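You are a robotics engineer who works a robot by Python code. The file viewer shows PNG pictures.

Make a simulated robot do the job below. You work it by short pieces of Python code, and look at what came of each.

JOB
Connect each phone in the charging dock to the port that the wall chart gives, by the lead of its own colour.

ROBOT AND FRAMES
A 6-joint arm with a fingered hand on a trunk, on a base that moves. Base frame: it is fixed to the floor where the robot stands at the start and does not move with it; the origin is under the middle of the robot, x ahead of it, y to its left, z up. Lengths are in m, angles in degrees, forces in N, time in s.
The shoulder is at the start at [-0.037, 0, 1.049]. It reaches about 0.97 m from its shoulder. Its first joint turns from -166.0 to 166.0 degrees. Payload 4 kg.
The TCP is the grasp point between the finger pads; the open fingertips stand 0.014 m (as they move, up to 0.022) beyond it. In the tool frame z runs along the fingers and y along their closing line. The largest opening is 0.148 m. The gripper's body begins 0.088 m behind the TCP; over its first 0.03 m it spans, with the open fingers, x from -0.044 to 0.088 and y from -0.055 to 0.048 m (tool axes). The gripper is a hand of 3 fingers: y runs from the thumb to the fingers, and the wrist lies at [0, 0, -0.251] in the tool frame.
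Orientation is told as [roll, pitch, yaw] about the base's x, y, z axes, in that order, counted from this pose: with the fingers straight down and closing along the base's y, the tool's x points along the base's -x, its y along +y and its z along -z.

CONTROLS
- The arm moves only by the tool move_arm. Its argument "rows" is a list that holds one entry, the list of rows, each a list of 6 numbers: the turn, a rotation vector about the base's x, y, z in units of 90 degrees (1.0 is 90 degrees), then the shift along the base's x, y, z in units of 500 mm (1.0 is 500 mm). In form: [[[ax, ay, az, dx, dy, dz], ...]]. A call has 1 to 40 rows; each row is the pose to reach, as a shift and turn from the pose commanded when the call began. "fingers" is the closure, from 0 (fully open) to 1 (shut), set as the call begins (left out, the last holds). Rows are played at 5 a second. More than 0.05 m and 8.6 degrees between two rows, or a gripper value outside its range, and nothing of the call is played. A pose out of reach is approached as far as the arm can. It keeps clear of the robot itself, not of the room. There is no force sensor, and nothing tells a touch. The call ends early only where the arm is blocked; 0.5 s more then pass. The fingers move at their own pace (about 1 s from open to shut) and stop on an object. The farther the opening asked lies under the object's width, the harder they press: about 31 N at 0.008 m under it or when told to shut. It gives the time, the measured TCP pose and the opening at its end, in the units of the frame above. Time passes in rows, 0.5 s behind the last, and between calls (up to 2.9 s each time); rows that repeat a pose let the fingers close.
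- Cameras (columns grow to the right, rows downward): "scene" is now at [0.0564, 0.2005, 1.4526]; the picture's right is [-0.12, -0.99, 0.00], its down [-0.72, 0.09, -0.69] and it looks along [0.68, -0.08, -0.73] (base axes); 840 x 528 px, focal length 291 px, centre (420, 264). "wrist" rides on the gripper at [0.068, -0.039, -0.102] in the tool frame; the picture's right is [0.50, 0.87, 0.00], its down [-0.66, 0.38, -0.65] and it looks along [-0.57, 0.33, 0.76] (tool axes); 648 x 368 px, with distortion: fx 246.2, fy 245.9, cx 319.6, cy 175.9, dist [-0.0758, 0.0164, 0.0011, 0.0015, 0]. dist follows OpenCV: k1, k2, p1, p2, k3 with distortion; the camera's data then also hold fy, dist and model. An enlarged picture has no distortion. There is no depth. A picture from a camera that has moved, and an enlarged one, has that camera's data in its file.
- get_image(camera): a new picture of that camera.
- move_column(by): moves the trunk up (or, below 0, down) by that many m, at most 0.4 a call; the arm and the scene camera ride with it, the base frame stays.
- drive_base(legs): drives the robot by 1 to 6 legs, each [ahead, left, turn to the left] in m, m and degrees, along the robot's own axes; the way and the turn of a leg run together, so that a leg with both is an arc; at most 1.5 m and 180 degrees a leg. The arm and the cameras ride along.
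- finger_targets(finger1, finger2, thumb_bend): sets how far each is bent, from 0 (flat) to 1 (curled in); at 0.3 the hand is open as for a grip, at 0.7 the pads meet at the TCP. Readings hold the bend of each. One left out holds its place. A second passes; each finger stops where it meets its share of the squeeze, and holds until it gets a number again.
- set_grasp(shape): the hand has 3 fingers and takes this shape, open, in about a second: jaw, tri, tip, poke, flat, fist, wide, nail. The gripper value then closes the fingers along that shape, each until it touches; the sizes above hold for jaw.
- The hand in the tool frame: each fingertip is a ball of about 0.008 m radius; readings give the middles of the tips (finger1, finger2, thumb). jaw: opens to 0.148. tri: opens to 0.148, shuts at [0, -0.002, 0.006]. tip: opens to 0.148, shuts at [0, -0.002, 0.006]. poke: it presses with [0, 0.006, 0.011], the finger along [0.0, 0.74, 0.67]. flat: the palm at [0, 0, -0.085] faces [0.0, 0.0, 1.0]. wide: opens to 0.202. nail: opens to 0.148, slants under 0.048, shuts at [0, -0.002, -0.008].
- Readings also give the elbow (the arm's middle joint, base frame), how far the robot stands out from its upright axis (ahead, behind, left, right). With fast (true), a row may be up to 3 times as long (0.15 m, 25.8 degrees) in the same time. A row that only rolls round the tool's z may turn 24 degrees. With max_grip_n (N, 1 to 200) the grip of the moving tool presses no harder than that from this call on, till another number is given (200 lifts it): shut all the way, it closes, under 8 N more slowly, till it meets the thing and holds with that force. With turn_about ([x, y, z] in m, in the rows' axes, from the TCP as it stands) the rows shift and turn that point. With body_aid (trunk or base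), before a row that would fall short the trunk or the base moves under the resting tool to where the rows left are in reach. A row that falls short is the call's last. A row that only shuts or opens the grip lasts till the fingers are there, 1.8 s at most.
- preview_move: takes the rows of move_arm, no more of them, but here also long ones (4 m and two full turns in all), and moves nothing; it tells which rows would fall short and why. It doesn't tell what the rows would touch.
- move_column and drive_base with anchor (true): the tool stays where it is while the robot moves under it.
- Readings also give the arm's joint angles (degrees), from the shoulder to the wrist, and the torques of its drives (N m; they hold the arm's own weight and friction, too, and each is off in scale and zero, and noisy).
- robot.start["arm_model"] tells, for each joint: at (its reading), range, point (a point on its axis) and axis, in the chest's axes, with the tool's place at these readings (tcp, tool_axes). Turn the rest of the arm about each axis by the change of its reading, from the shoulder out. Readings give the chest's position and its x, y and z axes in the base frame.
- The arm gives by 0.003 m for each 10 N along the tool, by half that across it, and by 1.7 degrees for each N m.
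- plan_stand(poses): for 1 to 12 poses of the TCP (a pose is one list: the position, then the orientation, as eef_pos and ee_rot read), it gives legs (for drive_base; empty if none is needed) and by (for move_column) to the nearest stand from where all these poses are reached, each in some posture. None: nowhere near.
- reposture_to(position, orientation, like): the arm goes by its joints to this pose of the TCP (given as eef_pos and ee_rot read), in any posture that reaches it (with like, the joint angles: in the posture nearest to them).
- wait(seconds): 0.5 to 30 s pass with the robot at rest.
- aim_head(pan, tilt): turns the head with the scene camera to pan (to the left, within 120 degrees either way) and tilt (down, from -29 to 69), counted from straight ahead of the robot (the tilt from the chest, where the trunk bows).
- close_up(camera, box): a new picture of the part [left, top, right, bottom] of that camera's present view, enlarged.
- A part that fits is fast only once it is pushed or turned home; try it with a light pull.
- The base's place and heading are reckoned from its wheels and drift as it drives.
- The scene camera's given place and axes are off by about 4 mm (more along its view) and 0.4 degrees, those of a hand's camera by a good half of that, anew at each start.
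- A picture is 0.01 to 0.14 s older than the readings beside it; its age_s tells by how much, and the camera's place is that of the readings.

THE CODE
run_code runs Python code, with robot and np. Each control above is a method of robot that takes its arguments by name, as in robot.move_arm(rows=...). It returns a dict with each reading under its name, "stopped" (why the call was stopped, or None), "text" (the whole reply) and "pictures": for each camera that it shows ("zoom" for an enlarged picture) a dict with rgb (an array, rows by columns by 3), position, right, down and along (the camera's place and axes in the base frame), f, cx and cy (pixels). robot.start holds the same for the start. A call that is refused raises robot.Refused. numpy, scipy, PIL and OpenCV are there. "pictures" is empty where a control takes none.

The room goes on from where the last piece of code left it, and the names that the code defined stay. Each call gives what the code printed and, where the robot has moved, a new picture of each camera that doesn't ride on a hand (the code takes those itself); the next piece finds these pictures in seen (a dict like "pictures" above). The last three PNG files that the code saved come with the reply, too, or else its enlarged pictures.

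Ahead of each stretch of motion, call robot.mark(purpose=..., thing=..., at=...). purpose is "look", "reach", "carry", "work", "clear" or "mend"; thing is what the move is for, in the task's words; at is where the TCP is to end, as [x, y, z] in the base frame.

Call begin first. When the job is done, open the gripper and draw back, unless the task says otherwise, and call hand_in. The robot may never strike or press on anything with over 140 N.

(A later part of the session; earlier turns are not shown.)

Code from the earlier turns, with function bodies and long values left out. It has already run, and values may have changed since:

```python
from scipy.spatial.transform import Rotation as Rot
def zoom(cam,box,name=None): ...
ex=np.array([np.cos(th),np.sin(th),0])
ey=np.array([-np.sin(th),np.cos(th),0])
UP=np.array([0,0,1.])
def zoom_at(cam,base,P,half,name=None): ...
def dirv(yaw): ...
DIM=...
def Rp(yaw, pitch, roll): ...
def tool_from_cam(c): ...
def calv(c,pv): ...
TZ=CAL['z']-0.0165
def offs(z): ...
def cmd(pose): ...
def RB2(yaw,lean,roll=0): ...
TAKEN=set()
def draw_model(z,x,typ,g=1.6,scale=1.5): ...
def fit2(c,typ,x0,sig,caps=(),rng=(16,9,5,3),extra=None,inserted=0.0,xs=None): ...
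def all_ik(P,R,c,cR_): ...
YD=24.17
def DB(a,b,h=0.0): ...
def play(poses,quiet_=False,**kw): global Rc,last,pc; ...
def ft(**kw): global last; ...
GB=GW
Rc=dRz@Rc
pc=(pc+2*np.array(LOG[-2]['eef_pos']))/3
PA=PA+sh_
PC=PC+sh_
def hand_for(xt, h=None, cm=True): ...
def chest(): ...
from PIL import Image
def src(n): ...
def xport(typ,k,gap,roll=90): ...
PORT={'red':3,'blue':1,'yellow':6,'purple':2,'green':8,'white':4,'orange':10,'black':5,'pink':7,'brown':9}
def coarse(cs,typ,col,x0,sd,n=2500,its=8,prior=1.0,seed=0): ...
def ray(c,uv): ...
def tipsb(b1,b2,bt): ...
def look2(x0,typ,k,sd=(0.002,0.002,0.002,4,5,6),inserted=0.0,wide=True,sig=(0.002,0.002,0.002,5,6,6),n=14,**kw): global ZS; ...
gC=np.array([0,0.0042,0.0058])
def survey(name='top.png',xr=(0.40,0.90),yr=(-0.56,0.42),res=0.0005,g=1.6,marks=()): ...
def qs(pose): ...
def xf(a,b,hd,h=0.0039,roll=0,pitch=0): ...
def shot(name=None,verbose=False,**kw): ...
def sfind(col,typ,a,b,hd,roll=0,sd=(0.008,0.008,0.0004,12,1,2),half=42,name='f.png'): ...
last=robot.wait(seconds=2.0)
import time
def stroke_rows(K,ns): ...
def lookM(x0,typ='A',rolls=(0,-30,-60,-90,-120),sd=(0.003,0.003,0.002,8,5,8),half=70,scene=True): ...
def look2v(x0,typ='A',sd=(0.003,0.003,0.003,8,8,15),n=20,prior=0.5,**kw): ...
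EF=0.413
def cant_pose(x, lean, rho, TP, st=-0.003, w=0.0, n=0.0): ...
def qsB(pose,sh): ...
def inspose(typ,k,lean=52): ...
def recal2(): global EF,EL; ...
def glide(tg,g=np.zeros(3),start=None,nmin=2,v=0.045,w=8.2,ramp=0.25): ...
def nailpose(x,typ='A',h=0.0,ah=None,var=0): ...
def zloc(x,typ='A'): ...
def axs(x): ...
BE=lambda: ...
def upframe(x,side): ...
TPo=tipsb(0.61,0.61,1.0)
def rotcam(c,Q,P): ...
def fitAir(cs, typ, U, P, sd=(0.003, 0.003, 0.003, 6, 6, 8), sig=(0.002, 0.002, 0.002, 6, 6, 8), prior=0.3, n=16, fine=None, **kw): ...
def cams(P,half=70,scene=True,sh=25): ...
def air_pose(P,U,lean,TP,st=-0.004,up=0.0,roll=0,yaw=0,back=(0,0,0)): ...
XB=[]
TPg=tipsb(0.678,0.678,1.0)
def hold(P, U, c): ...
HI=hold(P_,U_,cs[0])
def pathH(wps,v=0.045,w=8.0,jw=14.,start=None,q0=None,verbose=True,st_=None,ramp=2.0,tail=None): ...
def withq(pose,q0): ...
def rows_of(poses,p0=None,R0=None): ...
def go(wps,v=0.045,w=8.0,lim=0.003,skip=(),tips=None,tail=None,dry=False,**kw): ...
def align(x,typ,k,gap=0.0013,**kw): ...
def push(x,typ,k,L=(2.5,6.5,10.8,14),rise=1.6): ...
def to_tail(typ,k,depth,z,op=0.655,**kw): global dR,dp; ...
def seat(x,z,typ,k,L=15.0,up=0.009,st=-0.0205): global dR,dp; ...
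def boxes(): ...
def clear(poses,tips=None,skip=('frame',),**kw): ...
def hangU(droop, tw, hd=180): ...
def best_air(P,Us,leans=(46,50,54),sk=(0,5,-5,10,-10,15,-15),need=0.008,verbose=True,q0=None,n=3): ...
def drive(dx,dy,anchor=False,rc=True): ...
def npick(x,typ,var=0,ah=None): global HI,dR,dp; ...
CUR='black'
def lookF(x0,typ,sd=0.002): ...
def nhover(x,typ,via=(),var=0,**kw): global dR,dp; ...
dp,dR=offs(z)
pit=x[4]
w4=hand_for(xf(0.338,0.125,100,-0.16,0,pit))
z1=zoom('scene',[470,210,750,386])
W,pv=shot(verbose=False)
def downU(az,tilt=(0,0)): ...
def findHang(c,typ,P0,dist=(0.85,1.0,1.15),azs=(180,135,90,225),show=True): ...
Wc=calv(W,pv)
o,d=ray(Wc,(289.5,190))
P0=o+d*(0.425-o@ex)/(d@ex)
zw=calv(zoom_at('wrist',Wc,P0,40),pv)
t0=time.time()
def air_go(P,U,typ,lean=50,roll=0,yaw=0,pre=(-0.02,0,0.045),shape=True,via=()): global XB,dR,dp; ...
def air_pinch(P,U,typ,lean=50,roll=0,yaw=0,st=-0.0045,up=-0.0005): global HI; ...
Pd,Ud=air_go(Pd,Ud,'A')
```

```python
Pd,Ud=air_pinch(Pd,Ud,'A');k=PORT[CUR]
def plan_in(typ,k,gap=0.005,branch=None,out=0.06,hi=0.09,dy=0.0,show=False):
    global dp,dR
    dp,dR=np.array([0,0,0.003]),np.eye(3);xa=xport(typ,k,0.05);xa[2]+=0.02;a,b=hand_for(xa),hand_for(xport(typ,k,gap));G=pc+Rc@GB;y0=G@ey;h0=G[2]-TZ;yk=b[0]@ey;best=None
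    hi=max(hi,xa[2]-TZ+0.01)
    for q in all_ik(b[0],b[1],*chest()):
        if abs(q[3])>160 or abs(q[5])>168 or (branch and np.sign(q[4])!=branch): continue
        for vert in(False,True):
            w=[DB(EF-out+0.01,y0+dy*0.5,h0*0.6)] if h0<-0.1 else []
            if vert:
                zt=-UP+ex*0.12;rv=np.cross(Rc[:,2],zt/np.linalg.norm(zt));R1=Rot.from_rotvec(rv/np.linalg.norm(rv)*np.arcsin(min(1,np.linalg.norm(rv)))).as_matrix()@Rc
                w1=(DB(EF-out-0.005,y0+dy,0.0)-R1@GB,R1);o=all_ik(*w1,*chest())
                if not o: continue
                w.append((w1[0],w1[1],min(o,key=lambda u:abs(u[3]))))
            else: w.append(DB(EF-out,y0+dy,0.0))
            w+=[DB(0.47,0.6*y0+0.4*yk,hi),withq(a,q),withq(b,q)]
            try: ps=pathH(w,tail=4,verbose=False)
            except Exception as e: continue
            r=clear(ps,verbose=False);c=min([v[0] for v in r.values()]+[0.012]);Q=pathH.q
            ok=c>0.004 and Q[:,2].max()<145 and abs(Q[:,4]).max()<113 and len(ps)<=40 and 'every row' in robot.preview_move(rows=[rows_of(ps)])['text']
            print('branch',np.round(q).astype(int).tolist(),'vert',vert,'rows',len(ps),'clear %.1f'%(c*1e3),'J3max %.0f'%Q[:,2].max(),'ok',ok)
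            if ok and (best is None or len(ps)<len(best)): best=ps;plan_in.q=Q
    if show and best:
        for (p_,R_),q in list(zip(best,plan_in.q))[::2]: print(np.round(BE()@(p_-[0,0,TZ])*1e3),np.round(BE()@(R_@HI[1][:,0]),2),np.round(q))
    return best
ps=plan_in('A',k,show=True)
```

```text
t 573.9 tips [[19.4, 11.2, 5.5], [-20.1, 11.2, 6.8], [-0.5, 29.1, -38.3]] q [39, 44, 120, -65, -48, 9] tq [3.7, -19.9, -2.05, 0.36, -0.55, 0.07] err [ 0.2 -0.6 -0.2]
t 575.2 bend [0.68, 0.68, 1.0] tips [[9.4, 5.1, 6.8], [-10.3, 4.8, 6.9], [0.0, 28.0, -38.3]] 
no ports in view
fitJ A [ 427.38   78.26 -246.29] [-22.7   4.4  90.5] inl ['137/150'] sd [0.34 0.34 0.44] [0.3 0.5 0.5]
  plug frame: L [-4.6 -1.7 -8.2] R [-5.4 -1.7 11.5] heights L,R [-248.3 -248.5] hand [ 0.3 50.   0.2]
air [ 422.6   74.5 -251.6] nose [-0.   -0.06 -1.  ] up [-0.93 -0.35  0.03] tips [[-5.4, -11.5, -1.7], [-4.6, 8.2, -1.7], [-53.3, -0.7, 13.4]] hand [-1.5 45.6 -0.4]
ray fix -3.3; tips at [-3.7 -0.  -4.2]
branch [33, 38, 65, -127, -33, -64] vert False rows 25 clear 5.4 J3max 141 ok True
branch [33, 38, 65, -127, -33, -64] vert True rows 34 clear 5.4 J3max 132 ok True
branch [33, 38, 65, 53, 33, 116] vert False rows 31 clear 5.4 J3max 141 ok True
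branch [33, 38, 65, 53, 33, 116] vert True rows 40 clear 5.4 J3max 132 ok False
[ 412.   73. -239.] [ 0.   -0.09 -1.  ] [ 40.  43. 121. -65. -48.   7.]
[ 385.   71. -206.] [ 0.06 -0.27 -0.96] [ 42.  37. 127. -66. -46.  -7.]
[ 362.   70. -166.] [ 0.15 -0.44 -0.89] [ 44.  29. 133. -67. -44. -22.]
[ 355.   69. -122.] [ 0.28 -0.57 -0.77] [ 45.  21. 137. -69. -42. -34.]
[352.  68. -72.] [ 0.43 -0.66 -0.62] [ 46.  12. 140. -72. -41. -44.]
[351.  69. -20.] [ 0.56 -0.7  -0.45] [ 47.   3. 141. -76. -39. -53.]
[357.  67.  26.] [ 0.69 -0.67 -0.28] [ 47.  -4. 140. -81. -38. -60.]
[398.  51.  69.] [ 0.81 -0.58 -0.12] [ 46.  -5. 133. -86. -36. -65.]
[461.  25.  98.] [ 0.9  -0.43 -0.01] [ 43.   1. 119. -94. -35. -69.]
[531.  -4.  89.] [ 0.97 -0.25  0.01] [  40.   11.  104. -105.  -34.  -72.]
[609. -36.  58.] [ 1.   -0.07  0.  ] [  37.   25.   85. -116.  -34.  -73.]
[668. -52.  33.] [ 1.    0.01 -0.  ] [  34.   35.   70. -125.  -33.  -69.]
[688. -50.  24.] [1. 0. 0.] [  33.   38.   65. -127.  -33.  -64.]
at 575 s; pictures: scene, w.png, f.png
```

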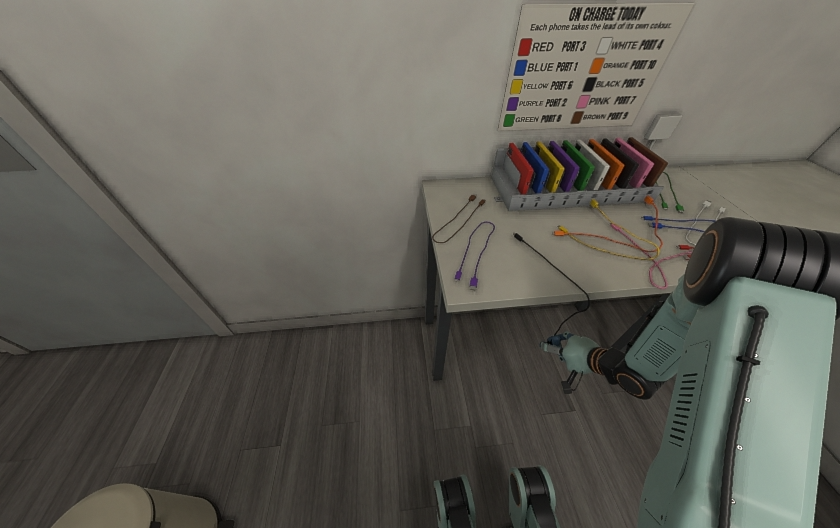

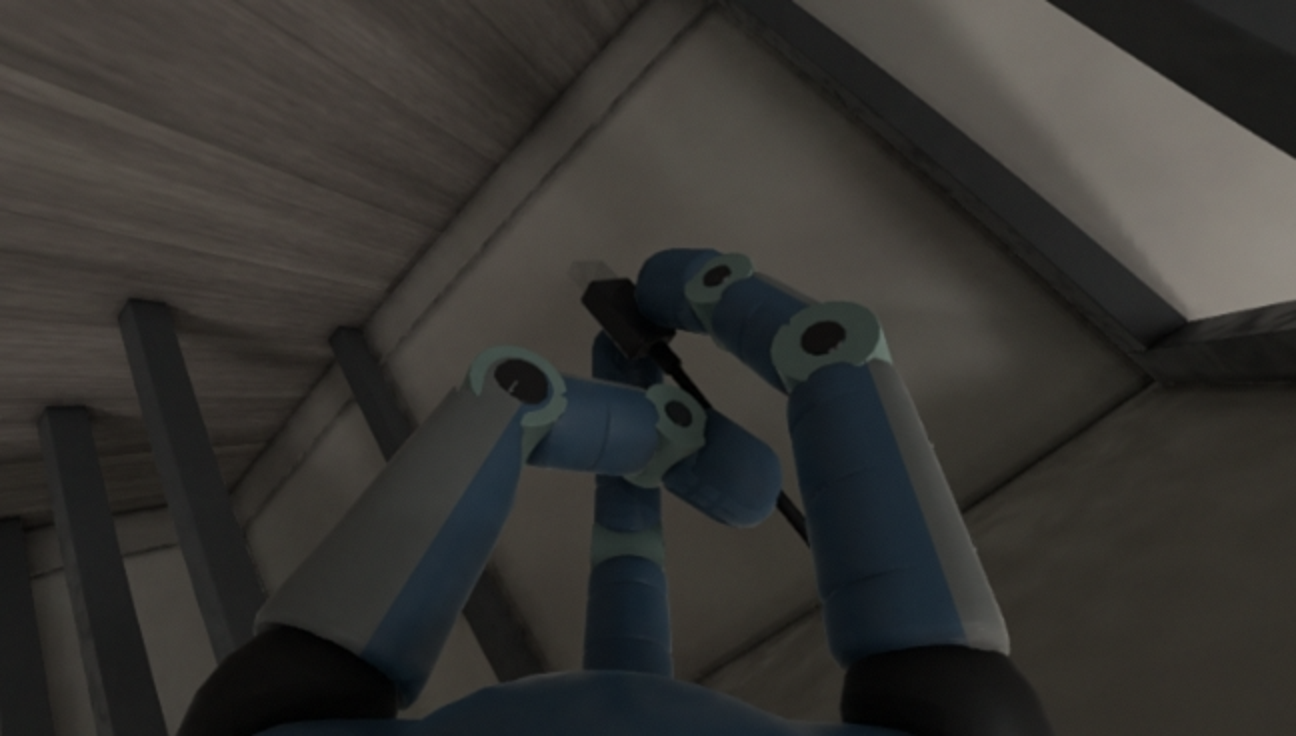

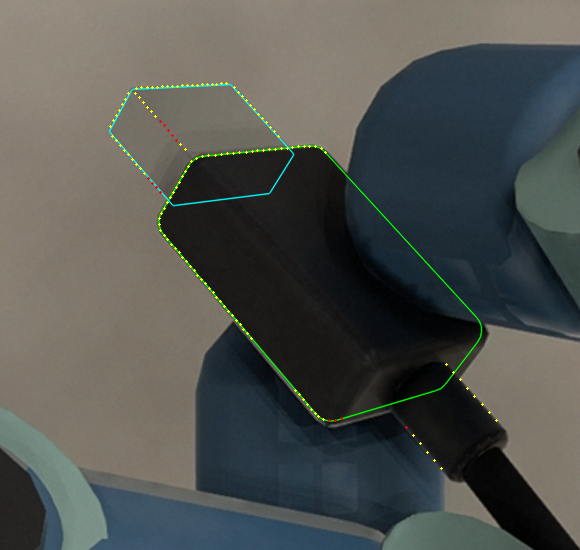

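```python
robot.mark(purpose='mend',thing='black lead, hanging plug (centre the pinch)',at=pc.tolist())
ft(finger1=0.645,finger2=0.645)
cs=cams(Pd,scene=False);Pd,Ud=fitAir(cs,'A',Ud,Pd);dp,dR=offs(cs[0])
```

```text
t 576.1 bend [0.64, 0.64, 1.0] tips [[15.9, 10.0, 5.7], [-16.0, 9.1, 6.0], [0.0, 27.1, -41.3]] 
no ports in view
fitJ A [ 420.38   73.22 -252.49] [-26.5  -3.3  88.8] inl ['173/188'] sd [0.29 0.28 0.43] [0.3 0.4 0.4]
  plug frame: L [ -7.   -3.4 -15.8] R [-7.5 -4.3 16.1] heights L,R [-255.9 -256. ] hand [-1.5 45.6 -0.4]
air [ 422.6   76.8 -250.3] nose [ 0.04 -0.01 -1.  ] up [-0.93 -0.38 -0.03] tips [[-7.5, -16.1, -4.3], [-7.0, 15.8, -3.4], [-54.3, -0.9, 13.9]] hand [ 0.6 48.9  0.7]
at 576 s; pictures: scene, w.png, f.png
```

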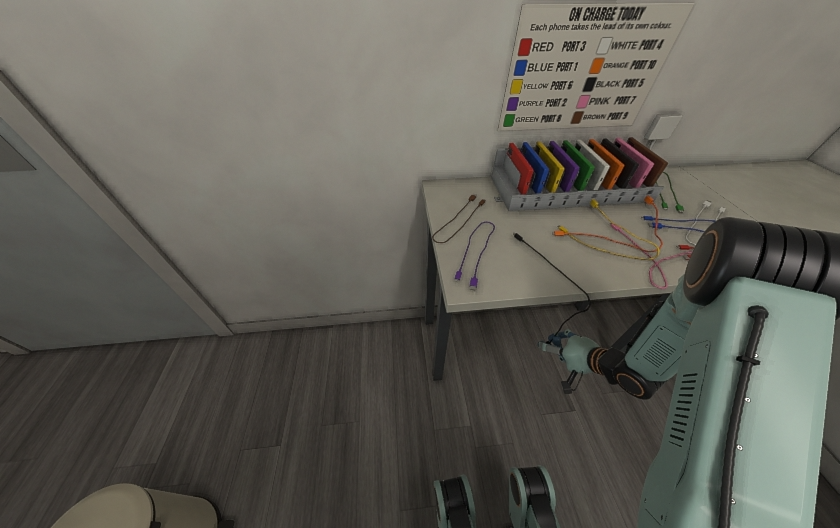

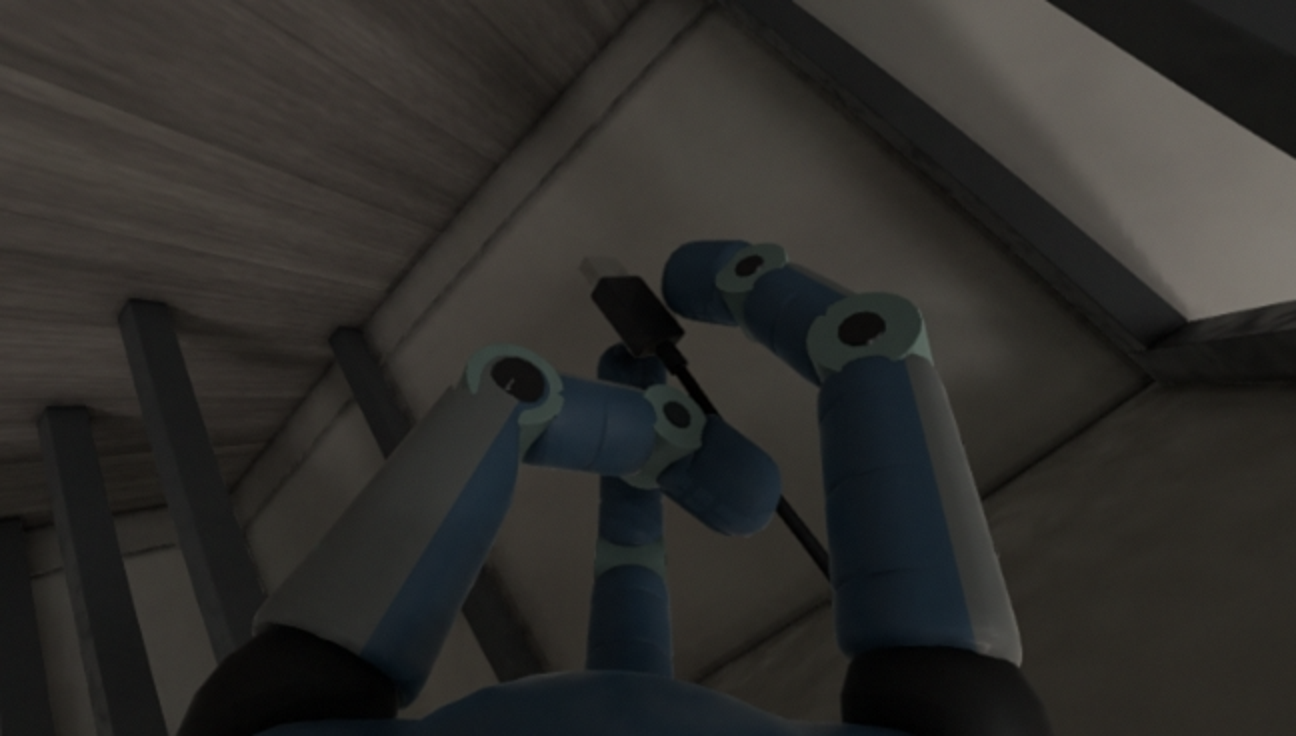

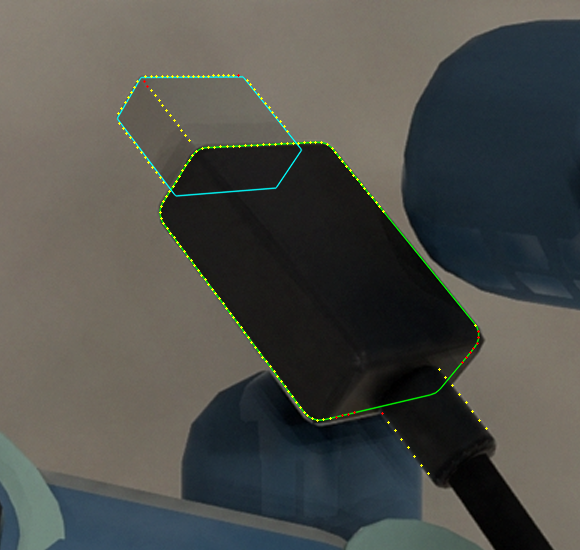

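```python
Pd,Ud=air_pinch(Pd,Ud,'A',lean=51,st=-0.005,up=0.0018)
def tips_at():
    F=np.array(last['fingertips']);U=HI[1]@Rp(0,0,-90);return U.T@((F[0]+F[1])/2-HI[0])*1e3
assert abs(tips_at()[2])<3
ps=plan_in('A',k)
robot.mark(purpose='carry',thing='black lead, dock plug (to port 5)',at=ps[-1][0].tolist());play(ps)
x,z=look2(xport('A',k,0.005),'A',k)
```

```text
t 576.9 tips [[15.9, 10.0, 5.7], [-16.0, 9.1, 6.0], [0.2, 27.6, -39.1]] q [39, 44, 120, -68, -46, 12] tq [3.72, -20.93, -2.32, 0.22, -0.45, 0.16] err [-0.5 -0.1 -0.9]
t 578.3 bend [0.68, 0.68, 1.0] tips [[9.8, 4.6, 7.1], [-10.5, 4.9, 7.7], [0.2, 27.6, -39.1]] 
no ports in view
fitJ A [ 424.72   78.33 -247.75] [-23.9   2.1  89.4] inl ['120/127'] sd [0.4  0.37 0.5 ] [0.3 0.4 0.5]
  plug frame: L [-5.5 -0.2 -8.1] R [-5.9  0.3 12.2] heights L,R [-248.2 -247.6] hand [ 0.1 51.  -0.1]
air [ 421.2   73.7 -251.6] nose [ 0.01 -0.03 -1.  ] up [-0.92 -0.38  0.01] tips [[-5.9, -12.2, 0.3], [-5.5, 8.1, -0.2], [-55.8, -2.4, 13.4]] hand [-0.4 48.9  0.5]
ray fix -4.0; tips at [-4.   0.  -2.9]
branch [34, 38, 67, -117, -33, -74] vert False rows 26 clear 5.1 J3max 141 ok True
branch [34, 38, 67, -117, -33, -74] vert True rows 34 clear 5.1 J3max 131 ok True
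branch [34, 38, 67, 63, 33, 106] vert False rows 32 clear 5.1 J3max 139 ok True
branch [34, 38, 67, 63, 33, 106] vert True rows 40 clear 5.1 J3max 131 ok True
t 583.9 tips [[9.8, 4.6, 7.1], [-10.5, 4.9, 7.7], [0.2, 27.6, -39.1]] q [34, 38, 68, -117, -33, -74] tq [4.3, -26.16, -7.99, 0.71, 0.3, 0.06] err [ 0.  -0.5 -0.7]
   tieE n 50 (17 horiz) score 0.38 shift [0.07 0.03]
fitJ A [693.44 -48.61  16.26] [ 0.7  1.  91.3] inl ['134/160', '72/85'] sd [0.03 0.06 0.05] [0.2 0.2 0.4]
  plug frame: L [-4.  -1.9 -9.4] R [-4.6 -1.1 10.9] heights L,R [14.5 14.9] hand [24.  48.9  0.6]
  tip rel port: ahead -5.13 left 1.39 up 0.10 | yaw 0.7 pitch 1.0 roll 91.3
at 586 s; pictures: scene, w.png, f.png
```

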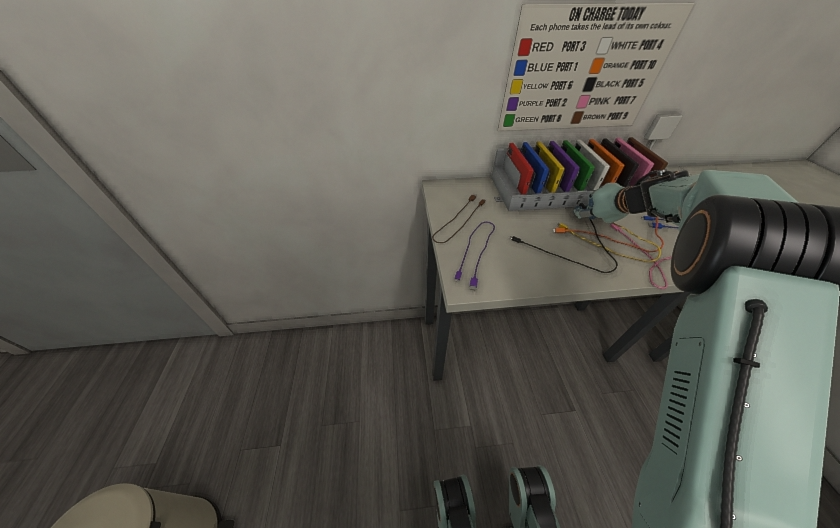

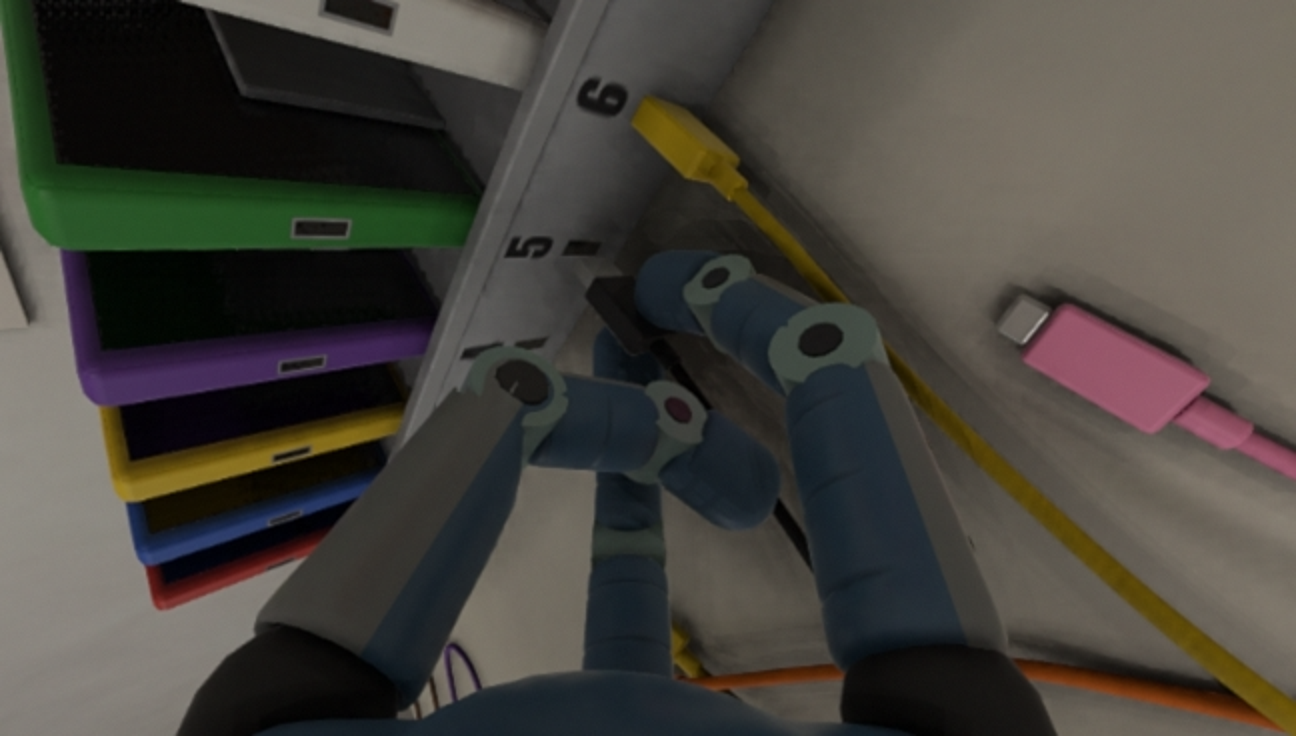

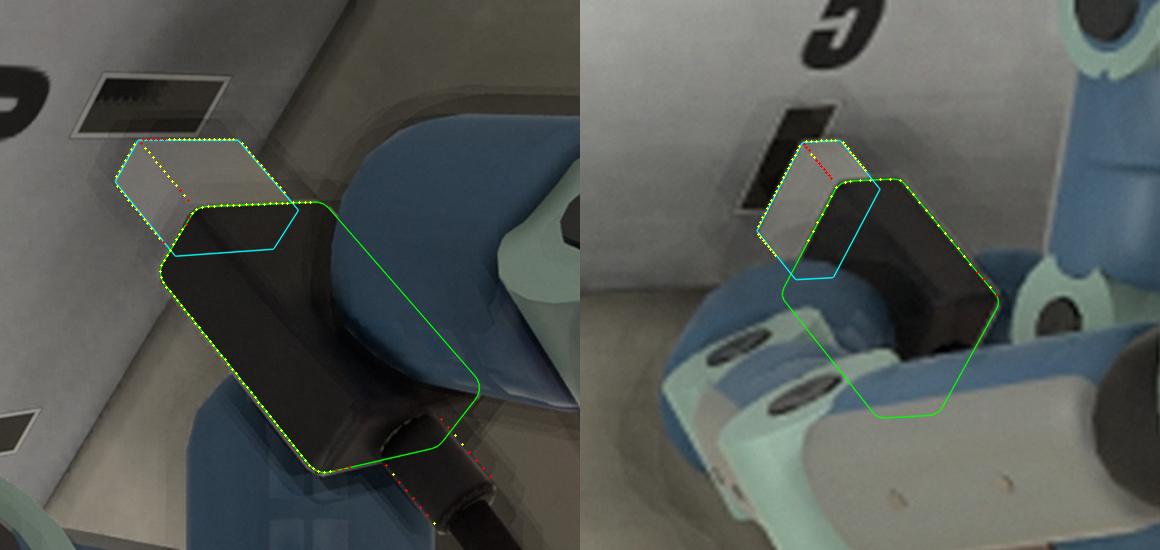

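```python
def hold(P,U,c):
    tp,tR=tool_from_cam(c);F=np.array(last['fingertips']);M=tp+tR@(F[0]+F[1])/2;d=P-np.array(c['position']);d/=np.linalg.norm(d)
    s=np.clip(((M-P)@U[:,1]+0.0008)/(d@U[:,1]),-0.004,0.004);P=P+d*s;print('ray fix %.1f; tips at'%(s*1e3),np.round(U.T@(M-P)*1e3,1))
    return tR.T@(P-tp),tR.T@U@Rp(0,0,90)
def tipoff(x,typ,k):
    D=DIM[typ];P=(PA if typ=='A' else PC)[k-1];return BE()@(x[:3]+Rp(*x[3:6])@np.array([D['L']/2+D['ml'],0,0])-P)*1e3
def enter(x,typ,k,**kw):
    for i in range(3):
        x,z=align(x,typ,k);t=tipoff(x,typ,k)
        if abs(t[1])<0.6 and abs(t[2])<0.7 and -2.2<t[0]<-0.3 and abs(x[3]-YD)<2 and abs(x[4])<2.5 and abs(x[5]-90)<3: break
    else: raise RuntimeError('not lined up')
    push(x,typ,k,**kw);d0=0.0035
    x,z=look2(xport(typ,k,-d0),typ,k,sd=(0.002,0.0005,0.0005,2,3,2),inserted=d0);return x,z
x,z=enter(x,'A',k,rise=1.0)
assert tipoff(x,'A',k)[0]>2.3
x,z=to_tail('A',k,tipoff(x,'A',k)[0]*1e-3,z,up=0.0085)
```

```text
t 586.5 tips [[9.8, 4.6, 7.1], [-10.5, 4.9, 7.7], [0.2, 27.6, -39.1]] q [33, 38, 66, -122, -32, -70] tq [3.69, -25.71, -8.22, 0.68, 0.3, 0.05] err [ 1.2 -0.6 -0.9]
   tieE n 30 (12 horiz) score 0.40 shift [ 0.22 -0.04]
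fitJ A [697.81 -49.74  16.81] [-0.1  0.4 90.1] inl ['131/162', '65/81'] sd [0.03 0.06 0.06] [0.2 0.3 0.3]
  plug frame: L [-3.9 -2.  -9.4] R [-4.4 -1.1 10.9] heights L,R [14.8 15.7] hand [23.5 47.8 -0.7]
  tip rel port: ahead -0.76 left -0.00 up 0.44 | yaw -0.1 pitch 0.4 roll 90.1
  tip rel port: ahead -0.76 left -0.00 up 0.44 | yaw -0.1 pitch 0.4 roll 90.1
t 592.0 tips [[9.4, 7.1, 7.3], [-8.8, 7.2, 6.8], [0.1, 27.2, -39.1]] q [32, 40, 62, -125, -33, -66] tq [1.65, -28.35, -10.69, 1.3, 0.74, 0.16] err [-2.2 -2.  -2.1]
   tieE n 18 (6 horiz) score 0.24 shift [-0.02  0.15]
fitJ A [701.55 -50.03  13.89] [ 1.   8.2 89.3] inl ['69/87', '23/29'] sd [0.04 0.11 0.12] [0.4 0.5 0.6]
  plug frame: L [ 1.3 -0.4 -7.7] R [ 1.1 -0.7 10.5] heights L,R [13.5 13.5] hand [23.5 47.6 -0.6]
  tip rel port: ahead 2.77 left 0.07 up 0.30 | yaw 1.0 pitch 8.2 roll 89.3
t 593.2 bend [0.65, 0.65, 1.0] tips [[14.4, 9.2, 6.0], [-14.3, 9.1, 5.8], [0.2, 28.4, -39.9]] 
clearance {'table': (7.6, 'F2tip', 0), 'dock': (8.8, 'F2tip', 0), 'A6': (2.7, 'F1m', 0), 'A6r': (-2.7, 'F1m', 0)}
t 594.4 tips [[14.4, 9.2, 6.0], [-15.7, 8.8, 5.7], [0.5, 29.0, -37.8]] q [34, 35, 73, -107, -32, -85] tq [3.22, -24.57, -8.05, 0.55, 0.04, 0.16] err [ 0.3 -2.1 -0. ]
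   tieE n 54 (18 horiz) score 0.36 shift [-0.09  0.04]
fitJ A [701.94 -49.95  13.01] [ 0.9 11.1 89.8] inl ['115/125', '46/67'] sd [0.04 0.05 0.05] [0.2 0.3 0.2]
  plug frame: L [-22.2  12.9 -15.9] R [-22.9  12.5  14.2] heights L,R [21.4 20.9] hand [24.  52.2 -0.1]
  tip rel port: ahead 2.99 left 0.11 up 0.41 | yaw 0.9 pitch 11.1 roll 89.8
at 594 s; pictures: scene, w.png, f.png
```

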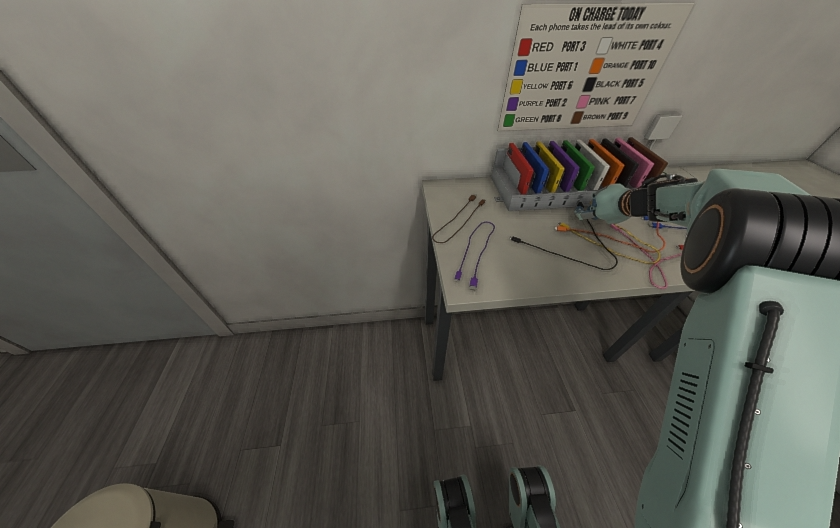

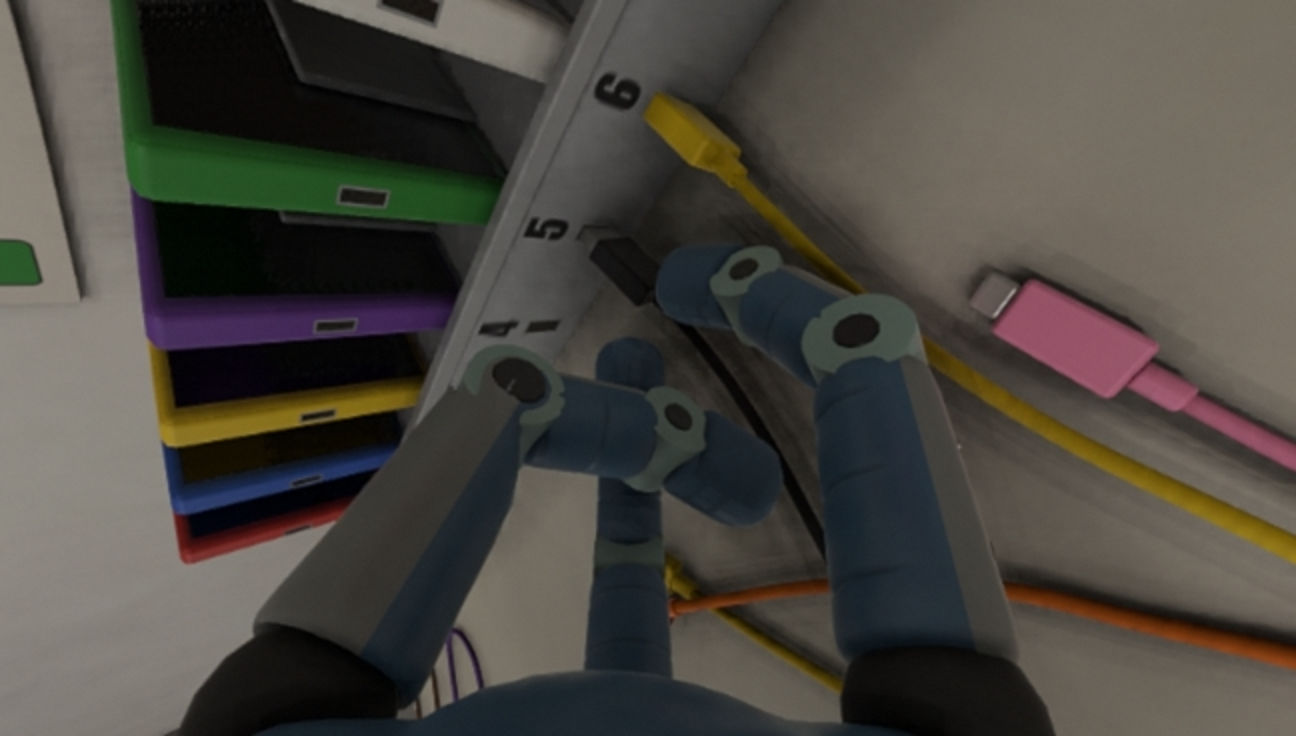

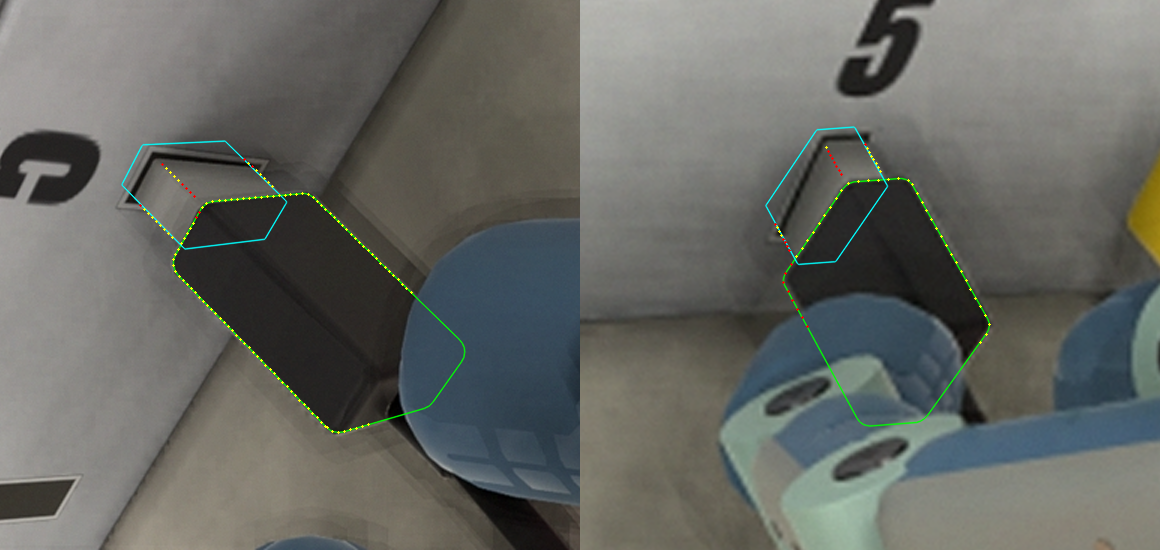

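```python
def seat(x,z,typ,k,L=None,up=0.009,st=-0.0205,dz=-0.0042):
    global dp,dR
    dp,dR=offs(z);R=RB2(YD,52,0);P=x[:3]+Rp(x[3],x[4],0)@np.array([st,0,up]);tg=cmd((P-R@gC,R));ml=DIM[typ]['ml']
    if np.linalg.norm(tg[0]-pc)>0.0008: play(glide(tg,gC,nmin=2))
    ft(finger1=0.70,finger2=0.70);P0=(PA if typ=='A' else PC)[k-1];c=ey*((P0-P)@ey)+UP*(P0[2]+up+dz-P[2]);p0=pc.copy()
    if L is None: L=(xport(typ,k,-ml)[:3]+ex*st-P)@ex*1e3+(12.6 if typ=='A' else 9)
    robot.mark(purpose='work',thing='%s lead, press the plug home'%CUR,at=(p0+ex*L*1e-3).tolist());print('L',round(L,1),'c',np.round(BE()@c*1e3,1))
    play([(p0+ex*L*1e-3*f_+c*f_,Rc) for f_ in(0.14,0.36,0.58,0.78,0.92,1)])
    return look2(xport(typ,k,-ml),typ,k,sd=(0.002,0.0005,0.0005,2,2,2),inserted=ml)
x,z=seat(x,z,'A',k)
```

```text
t 595.2 tips [[14.4, 9.2, 6.0], [-15.7, 8.8, 5.7], [0.5, 29.0, -37.8]] q [34, 36, 73, -106, -32, -87] tq [3.34, -24.61, -7.48, 0.73, 0.14, 0.04] err [ 0.8 -1.1 -0.4]
t 596.4 bend [0.69, 0.69, 1.0] tips [[8.1, 3.8, 6.2], [-7.5, 4.5, 5.9], [-0.1, 27.4, -40.2]] 
L 19.6 c [-0.   0.5  3.4]
t 598.1 tips [[9.8, 5.0, 5.9], [-6.9, 3.8, 6.1], [-0.1, 27.0, -40.7]] q [34, 38, 68, -111, -32, -80] tq [-3.19, -25.18, -12.63, 2.3, 0.54, 0.13] err [-6.5 -4.1  2.7]
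   tieE n 17 (5 horiz) score 0.35 shift [-0.04  0.03]
fitJ A [707.99 -49.86  16.24] [ 1.1 -0.4 93. ] inl ['63/69', '26/29'] sd [0.05 0.1  0.11] [0.7 0.9 0.4]
  plug frame: L [-14.8   6.7  -7.4] R [-16.1   6.7   9.3] heights L,R [23.4 22.6] hand [24.4 51.7  0. ]
  tip rel port: ahead 9.42 left 0.29 up -0.42 | yaw 1.1 pitch -0.4 roll 93.0
at 598 s; pictures: scene, w.png, f.png
```

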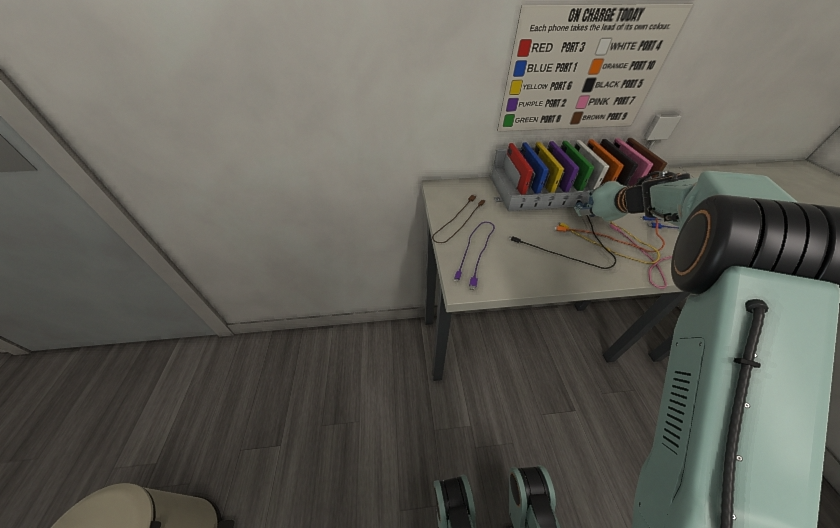

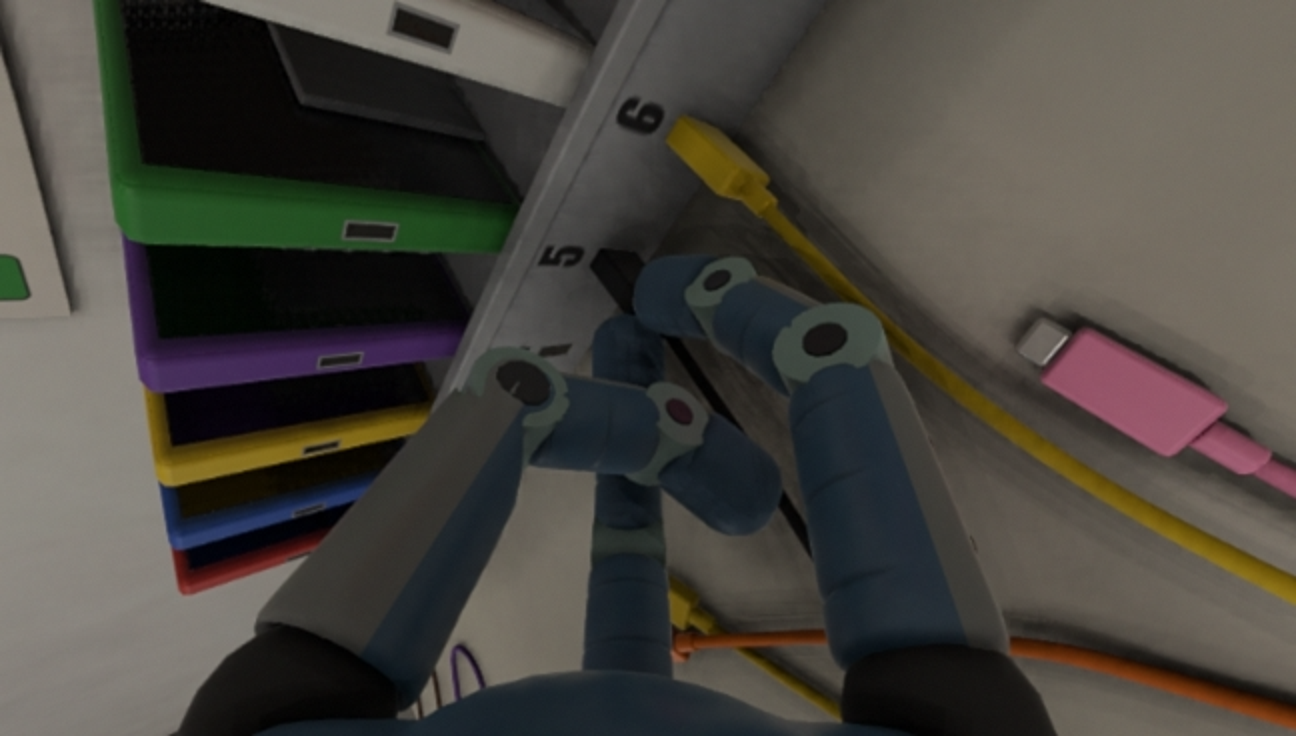

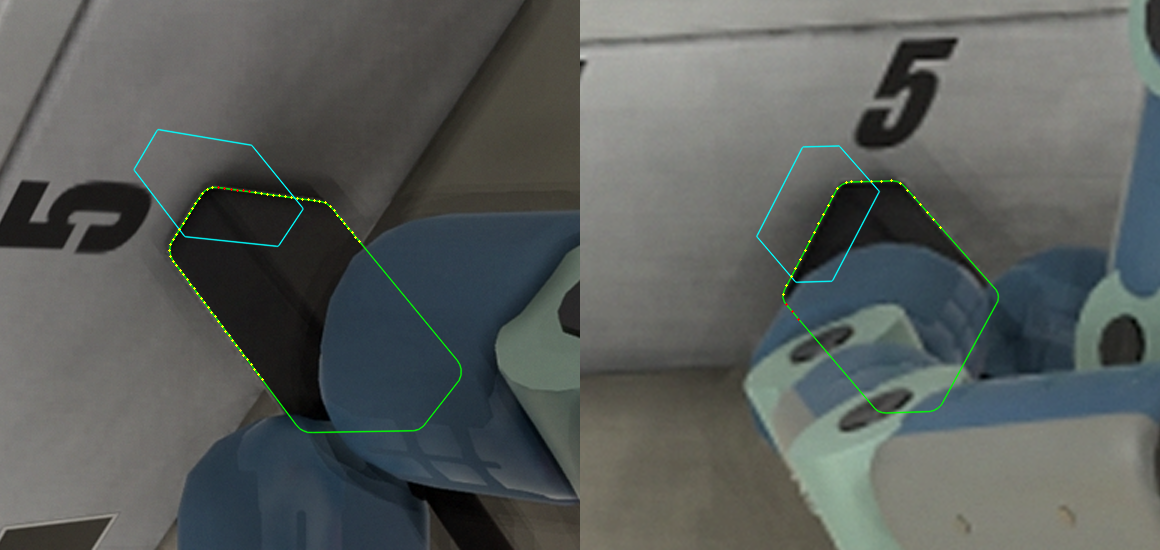

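```python
def leave(typ,k):
    TAKEN.add((typ,k));p0=pc.copy();return [(p0-ex*a*1e-3+UP*b*1e-3,Rc) for a,b in((8,2),(16,8),(26,24))]
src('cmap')
ps=leave('A',k);robot.mark(purpose='clear',thing='black lead, dock plug',at=ps[-1][0].tolist());play(ps)
CUR='purple';x=sfind('purple','C',0.489,0.345,157)
x,z=nhover(x,'C',via=[DB(0.64,0.0,0.09),DB(0.54,0.22,0.10)])
x,z=npick(x,'C')
```

```text
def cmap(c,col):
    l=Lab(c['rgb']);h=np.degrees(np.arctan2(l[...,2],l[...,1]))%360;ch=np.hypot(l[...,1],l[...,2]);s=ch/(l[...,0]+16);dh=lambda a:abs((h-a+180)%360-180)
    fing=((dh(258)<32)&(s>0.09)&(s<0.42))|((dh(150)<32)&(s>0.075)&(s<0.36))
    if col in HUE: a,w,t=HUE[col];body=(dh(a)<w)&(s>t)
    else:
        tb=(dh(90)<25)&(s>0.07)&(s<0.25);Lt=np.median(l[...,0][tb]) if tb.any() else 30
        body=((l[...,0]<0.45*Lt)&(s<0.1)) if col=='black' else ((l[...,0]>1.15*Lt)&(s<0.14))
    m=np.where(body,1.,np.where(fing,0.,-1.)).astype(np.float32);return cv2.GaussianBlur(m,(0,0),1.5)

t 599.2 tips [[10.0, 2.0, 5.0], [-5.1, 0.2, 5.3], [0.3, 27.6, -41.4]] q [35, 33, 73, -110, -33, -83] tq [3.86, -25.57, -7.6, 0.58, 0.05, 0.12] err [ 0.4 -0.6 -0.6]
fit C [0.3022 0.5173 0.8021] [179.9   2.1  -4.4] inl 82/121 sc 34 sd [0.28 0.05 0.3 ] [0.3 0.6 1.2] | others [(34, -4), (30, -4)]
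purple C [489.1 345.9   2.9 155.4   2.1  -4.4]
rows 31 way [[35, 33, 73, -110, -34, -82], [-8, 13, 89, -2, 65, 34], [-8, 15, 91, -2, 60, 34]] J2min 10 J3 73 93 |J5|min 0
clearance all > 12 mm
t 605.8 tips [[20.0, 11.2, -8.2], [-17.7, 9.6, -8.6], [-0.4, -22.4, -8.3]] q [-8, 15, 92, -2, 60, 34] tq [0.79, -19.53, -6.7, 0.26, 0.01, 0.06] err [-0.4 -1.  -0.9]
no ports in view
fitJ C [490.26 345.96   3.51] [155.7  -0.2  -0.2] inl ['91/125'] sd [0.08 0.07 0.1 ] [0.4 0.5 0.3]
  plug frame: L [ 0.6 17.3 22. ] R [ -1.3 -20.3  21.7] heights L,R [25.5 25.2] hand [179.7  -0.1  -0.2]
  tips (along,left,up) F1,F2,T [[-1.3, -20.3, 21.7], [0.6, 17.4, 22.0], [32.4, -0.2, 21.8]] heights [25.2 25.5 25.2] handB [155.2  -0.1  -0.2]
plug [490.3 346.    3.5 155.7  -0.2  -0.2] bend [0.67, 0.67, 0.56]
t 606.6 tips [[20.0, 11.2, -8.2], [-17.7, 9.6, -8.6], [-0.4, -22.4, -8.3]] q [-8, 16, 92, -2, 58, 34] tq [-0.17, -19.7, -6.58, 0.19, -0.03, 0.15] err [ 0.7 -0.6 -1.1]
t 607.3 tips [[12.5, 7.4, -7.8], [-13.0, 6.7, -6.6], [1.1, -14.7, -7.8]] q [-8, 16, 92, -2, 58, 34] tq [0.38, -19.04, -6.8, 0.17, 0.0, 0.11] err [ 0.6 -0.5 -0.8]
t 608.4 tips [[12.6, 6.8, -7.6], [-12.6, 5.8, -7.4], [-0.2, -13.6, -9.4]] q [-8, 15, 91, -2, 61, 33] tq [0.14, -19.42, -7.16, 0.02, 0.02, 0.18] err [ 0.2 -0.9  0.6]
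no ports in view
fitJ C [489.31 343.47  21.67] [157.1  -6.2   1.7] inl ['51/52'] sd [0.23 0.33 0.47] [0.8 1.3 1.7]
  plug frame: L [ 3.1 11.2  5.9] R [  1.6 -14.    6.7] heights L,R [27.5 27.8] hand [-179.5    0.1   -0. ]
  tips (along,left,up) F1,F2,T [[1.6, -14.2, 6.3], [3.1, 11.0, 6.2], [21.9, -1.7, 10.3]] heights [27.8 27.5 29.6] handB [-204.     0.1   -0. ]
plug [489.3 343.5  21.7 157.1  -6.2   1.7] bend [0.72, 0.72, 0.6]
at 608 s; pictures: scene, w.png, f.png
```

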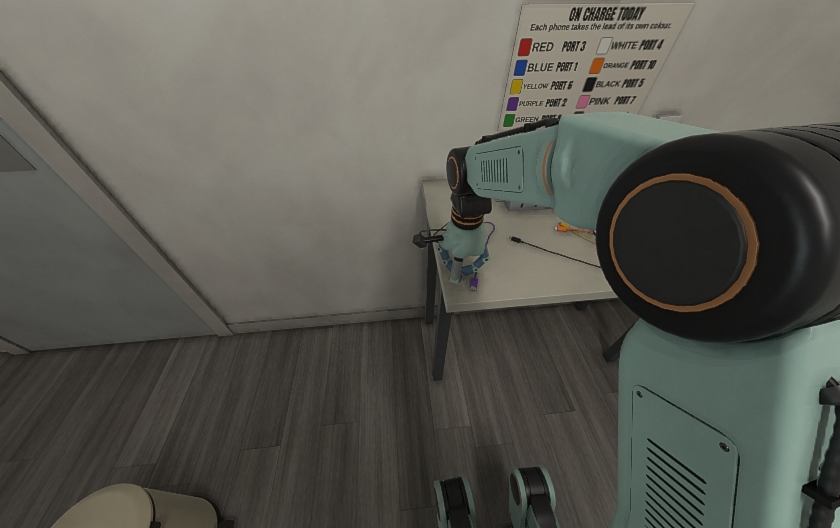

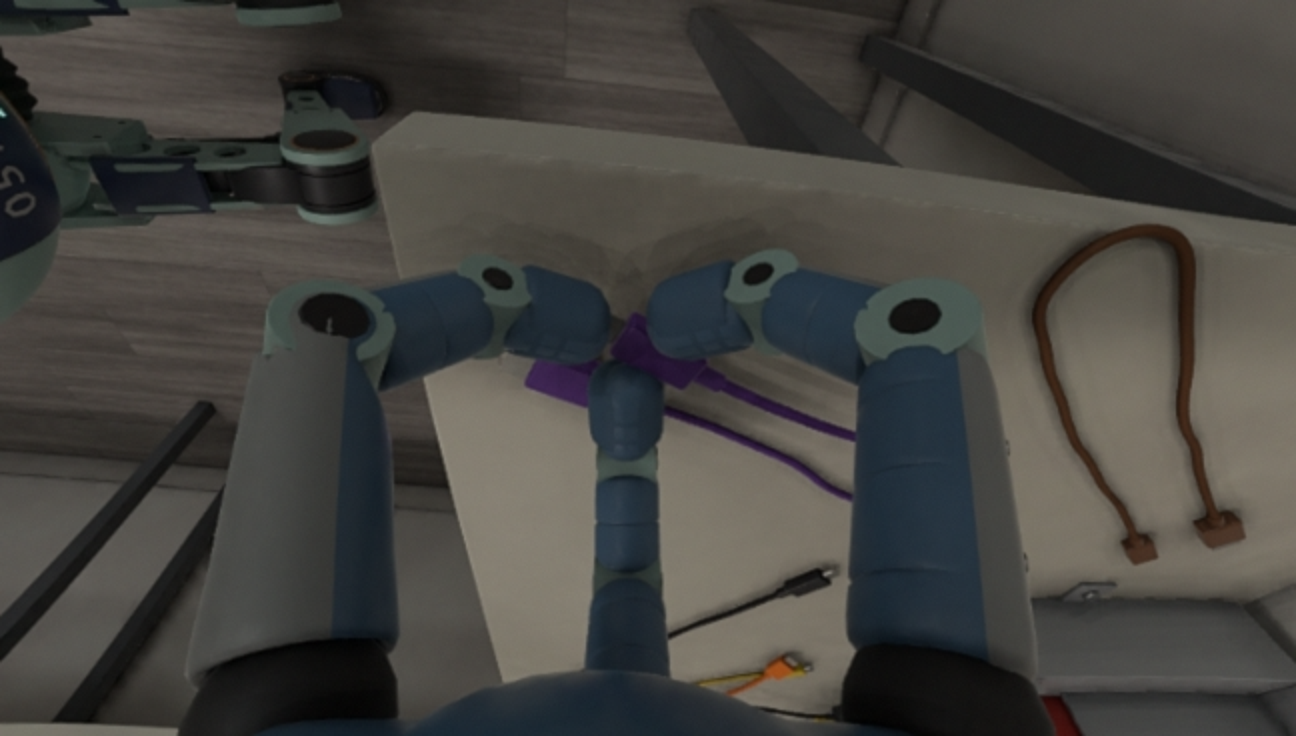

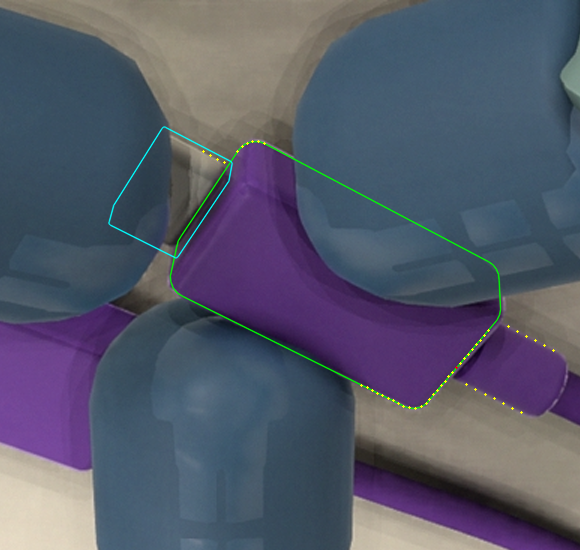

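```python
def park(a,b,hd,via,var=0,tilt=15,h=0.011):
    tg=(DB(a,b,h),Rot.from_rotvec(-ey*np.radians(tilt)).as_matrix()@RB2(YD+hd+var,0,0))
    robot.mark(purpose='carry',thing='%s lead, phone plug (lay it further in)'%CUR,at=tg[0].tolist())
    go(list(via)+[tg],v=0.04)
    play([tg,tg,(tg[0]+UP*0.01-ex*0.003,tg[1]),(tg[0]+UP*0.035-ex*0.015,tg[1])],fingers=1-0.034/0.148)
park(0.688,0.215,50,[DB(0.50,0.30,0.12),DB(0.465,0.17,0.19),DB(0.56,0.17,0.12)])
survey(xr=(0.36,0.84),yr=(-0.1,0.42),res=0.0006);
```

```text
rows 18 way [[-8, 15, 90, -2, 61, 33], [7, 40, 48, 3, 63, 123]] J2min -5 J3 48 92 |J5|min 61
clearance {'table': (2.6, 'F2m', 17)}
Traceback (most recent call last):
  File "code448", line 6, in <module>
    park(0.688,0.215,50,[DB(0.50,0.30,0.12),DB(0.465,0.17,0.19),DB(0.56,0.17,0.12)])
    ~~~~^^^^^^^^^^^^^^^^^^^^^^^^^^^^^^^^^^^^^^^^^^^^^^^^^^^^^^^^^^^^^^^^^^^^^^^^^^^^
  File "code448", line 4, in park
    go(list(via)+[tg],v=0.04)
    ~~^^^^^^^^^^^^^^^^^^^^^^^
  File "code424", line 21, in go
    if bad: raise RuntimeError('clearance '+str(bad))
            ^^^^^^^^^^^^^^^^^^^^^^^^^^^^^^^^^^^^^^^^^
RuntimeError: clearance {'table': (np.float64(0.0025833645703877244), np.str_('F2m'), 17)}
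at 608 s; pictures: none, as the robot has not moved
```

```python
park(0.688,0.215,50,[DB(0.50,0.30,0.12),DB(0.465,0.17,0.19),DB(0.56,0.17,0.12)],h=0.013)
survey(xr=(0.36,0.84),yr=(-0.1,0.42),res=0.0006);
```

```text
rows 18 way [[-8, 15, 90, -2, 61, 33], [7, 40, 48, 3, 64, 123]] J2min -5 J3 48 92 |J5|min 61
clearance {'table': (4.6, 'F2m', 17)}
t 612.6 tips [[12.8, 6.0, -7.6], [-12.6, 5.8, -7.4], [-0.2, -13.6, -9.4]] q [6, 40, 48, 3, 63, 123] tq [1.75, -26.69, -8.07, 0.15, -0.2, 0.09] err [ 0.7 -0.4 -1. ]
t 614.7 tips [[22.3, 13.4, -8.3], [-21.9, 11.1, -7.8], [0.1, -24.9, -8.4]] q [7, 35, 52, 3, 64, 123] tq [1.68, -25.95, -8.47, 0.12, -0.17, 0.07] err [ 1.  -0.5 -1.9]
at 615 s; pictures: scene, top.png
```

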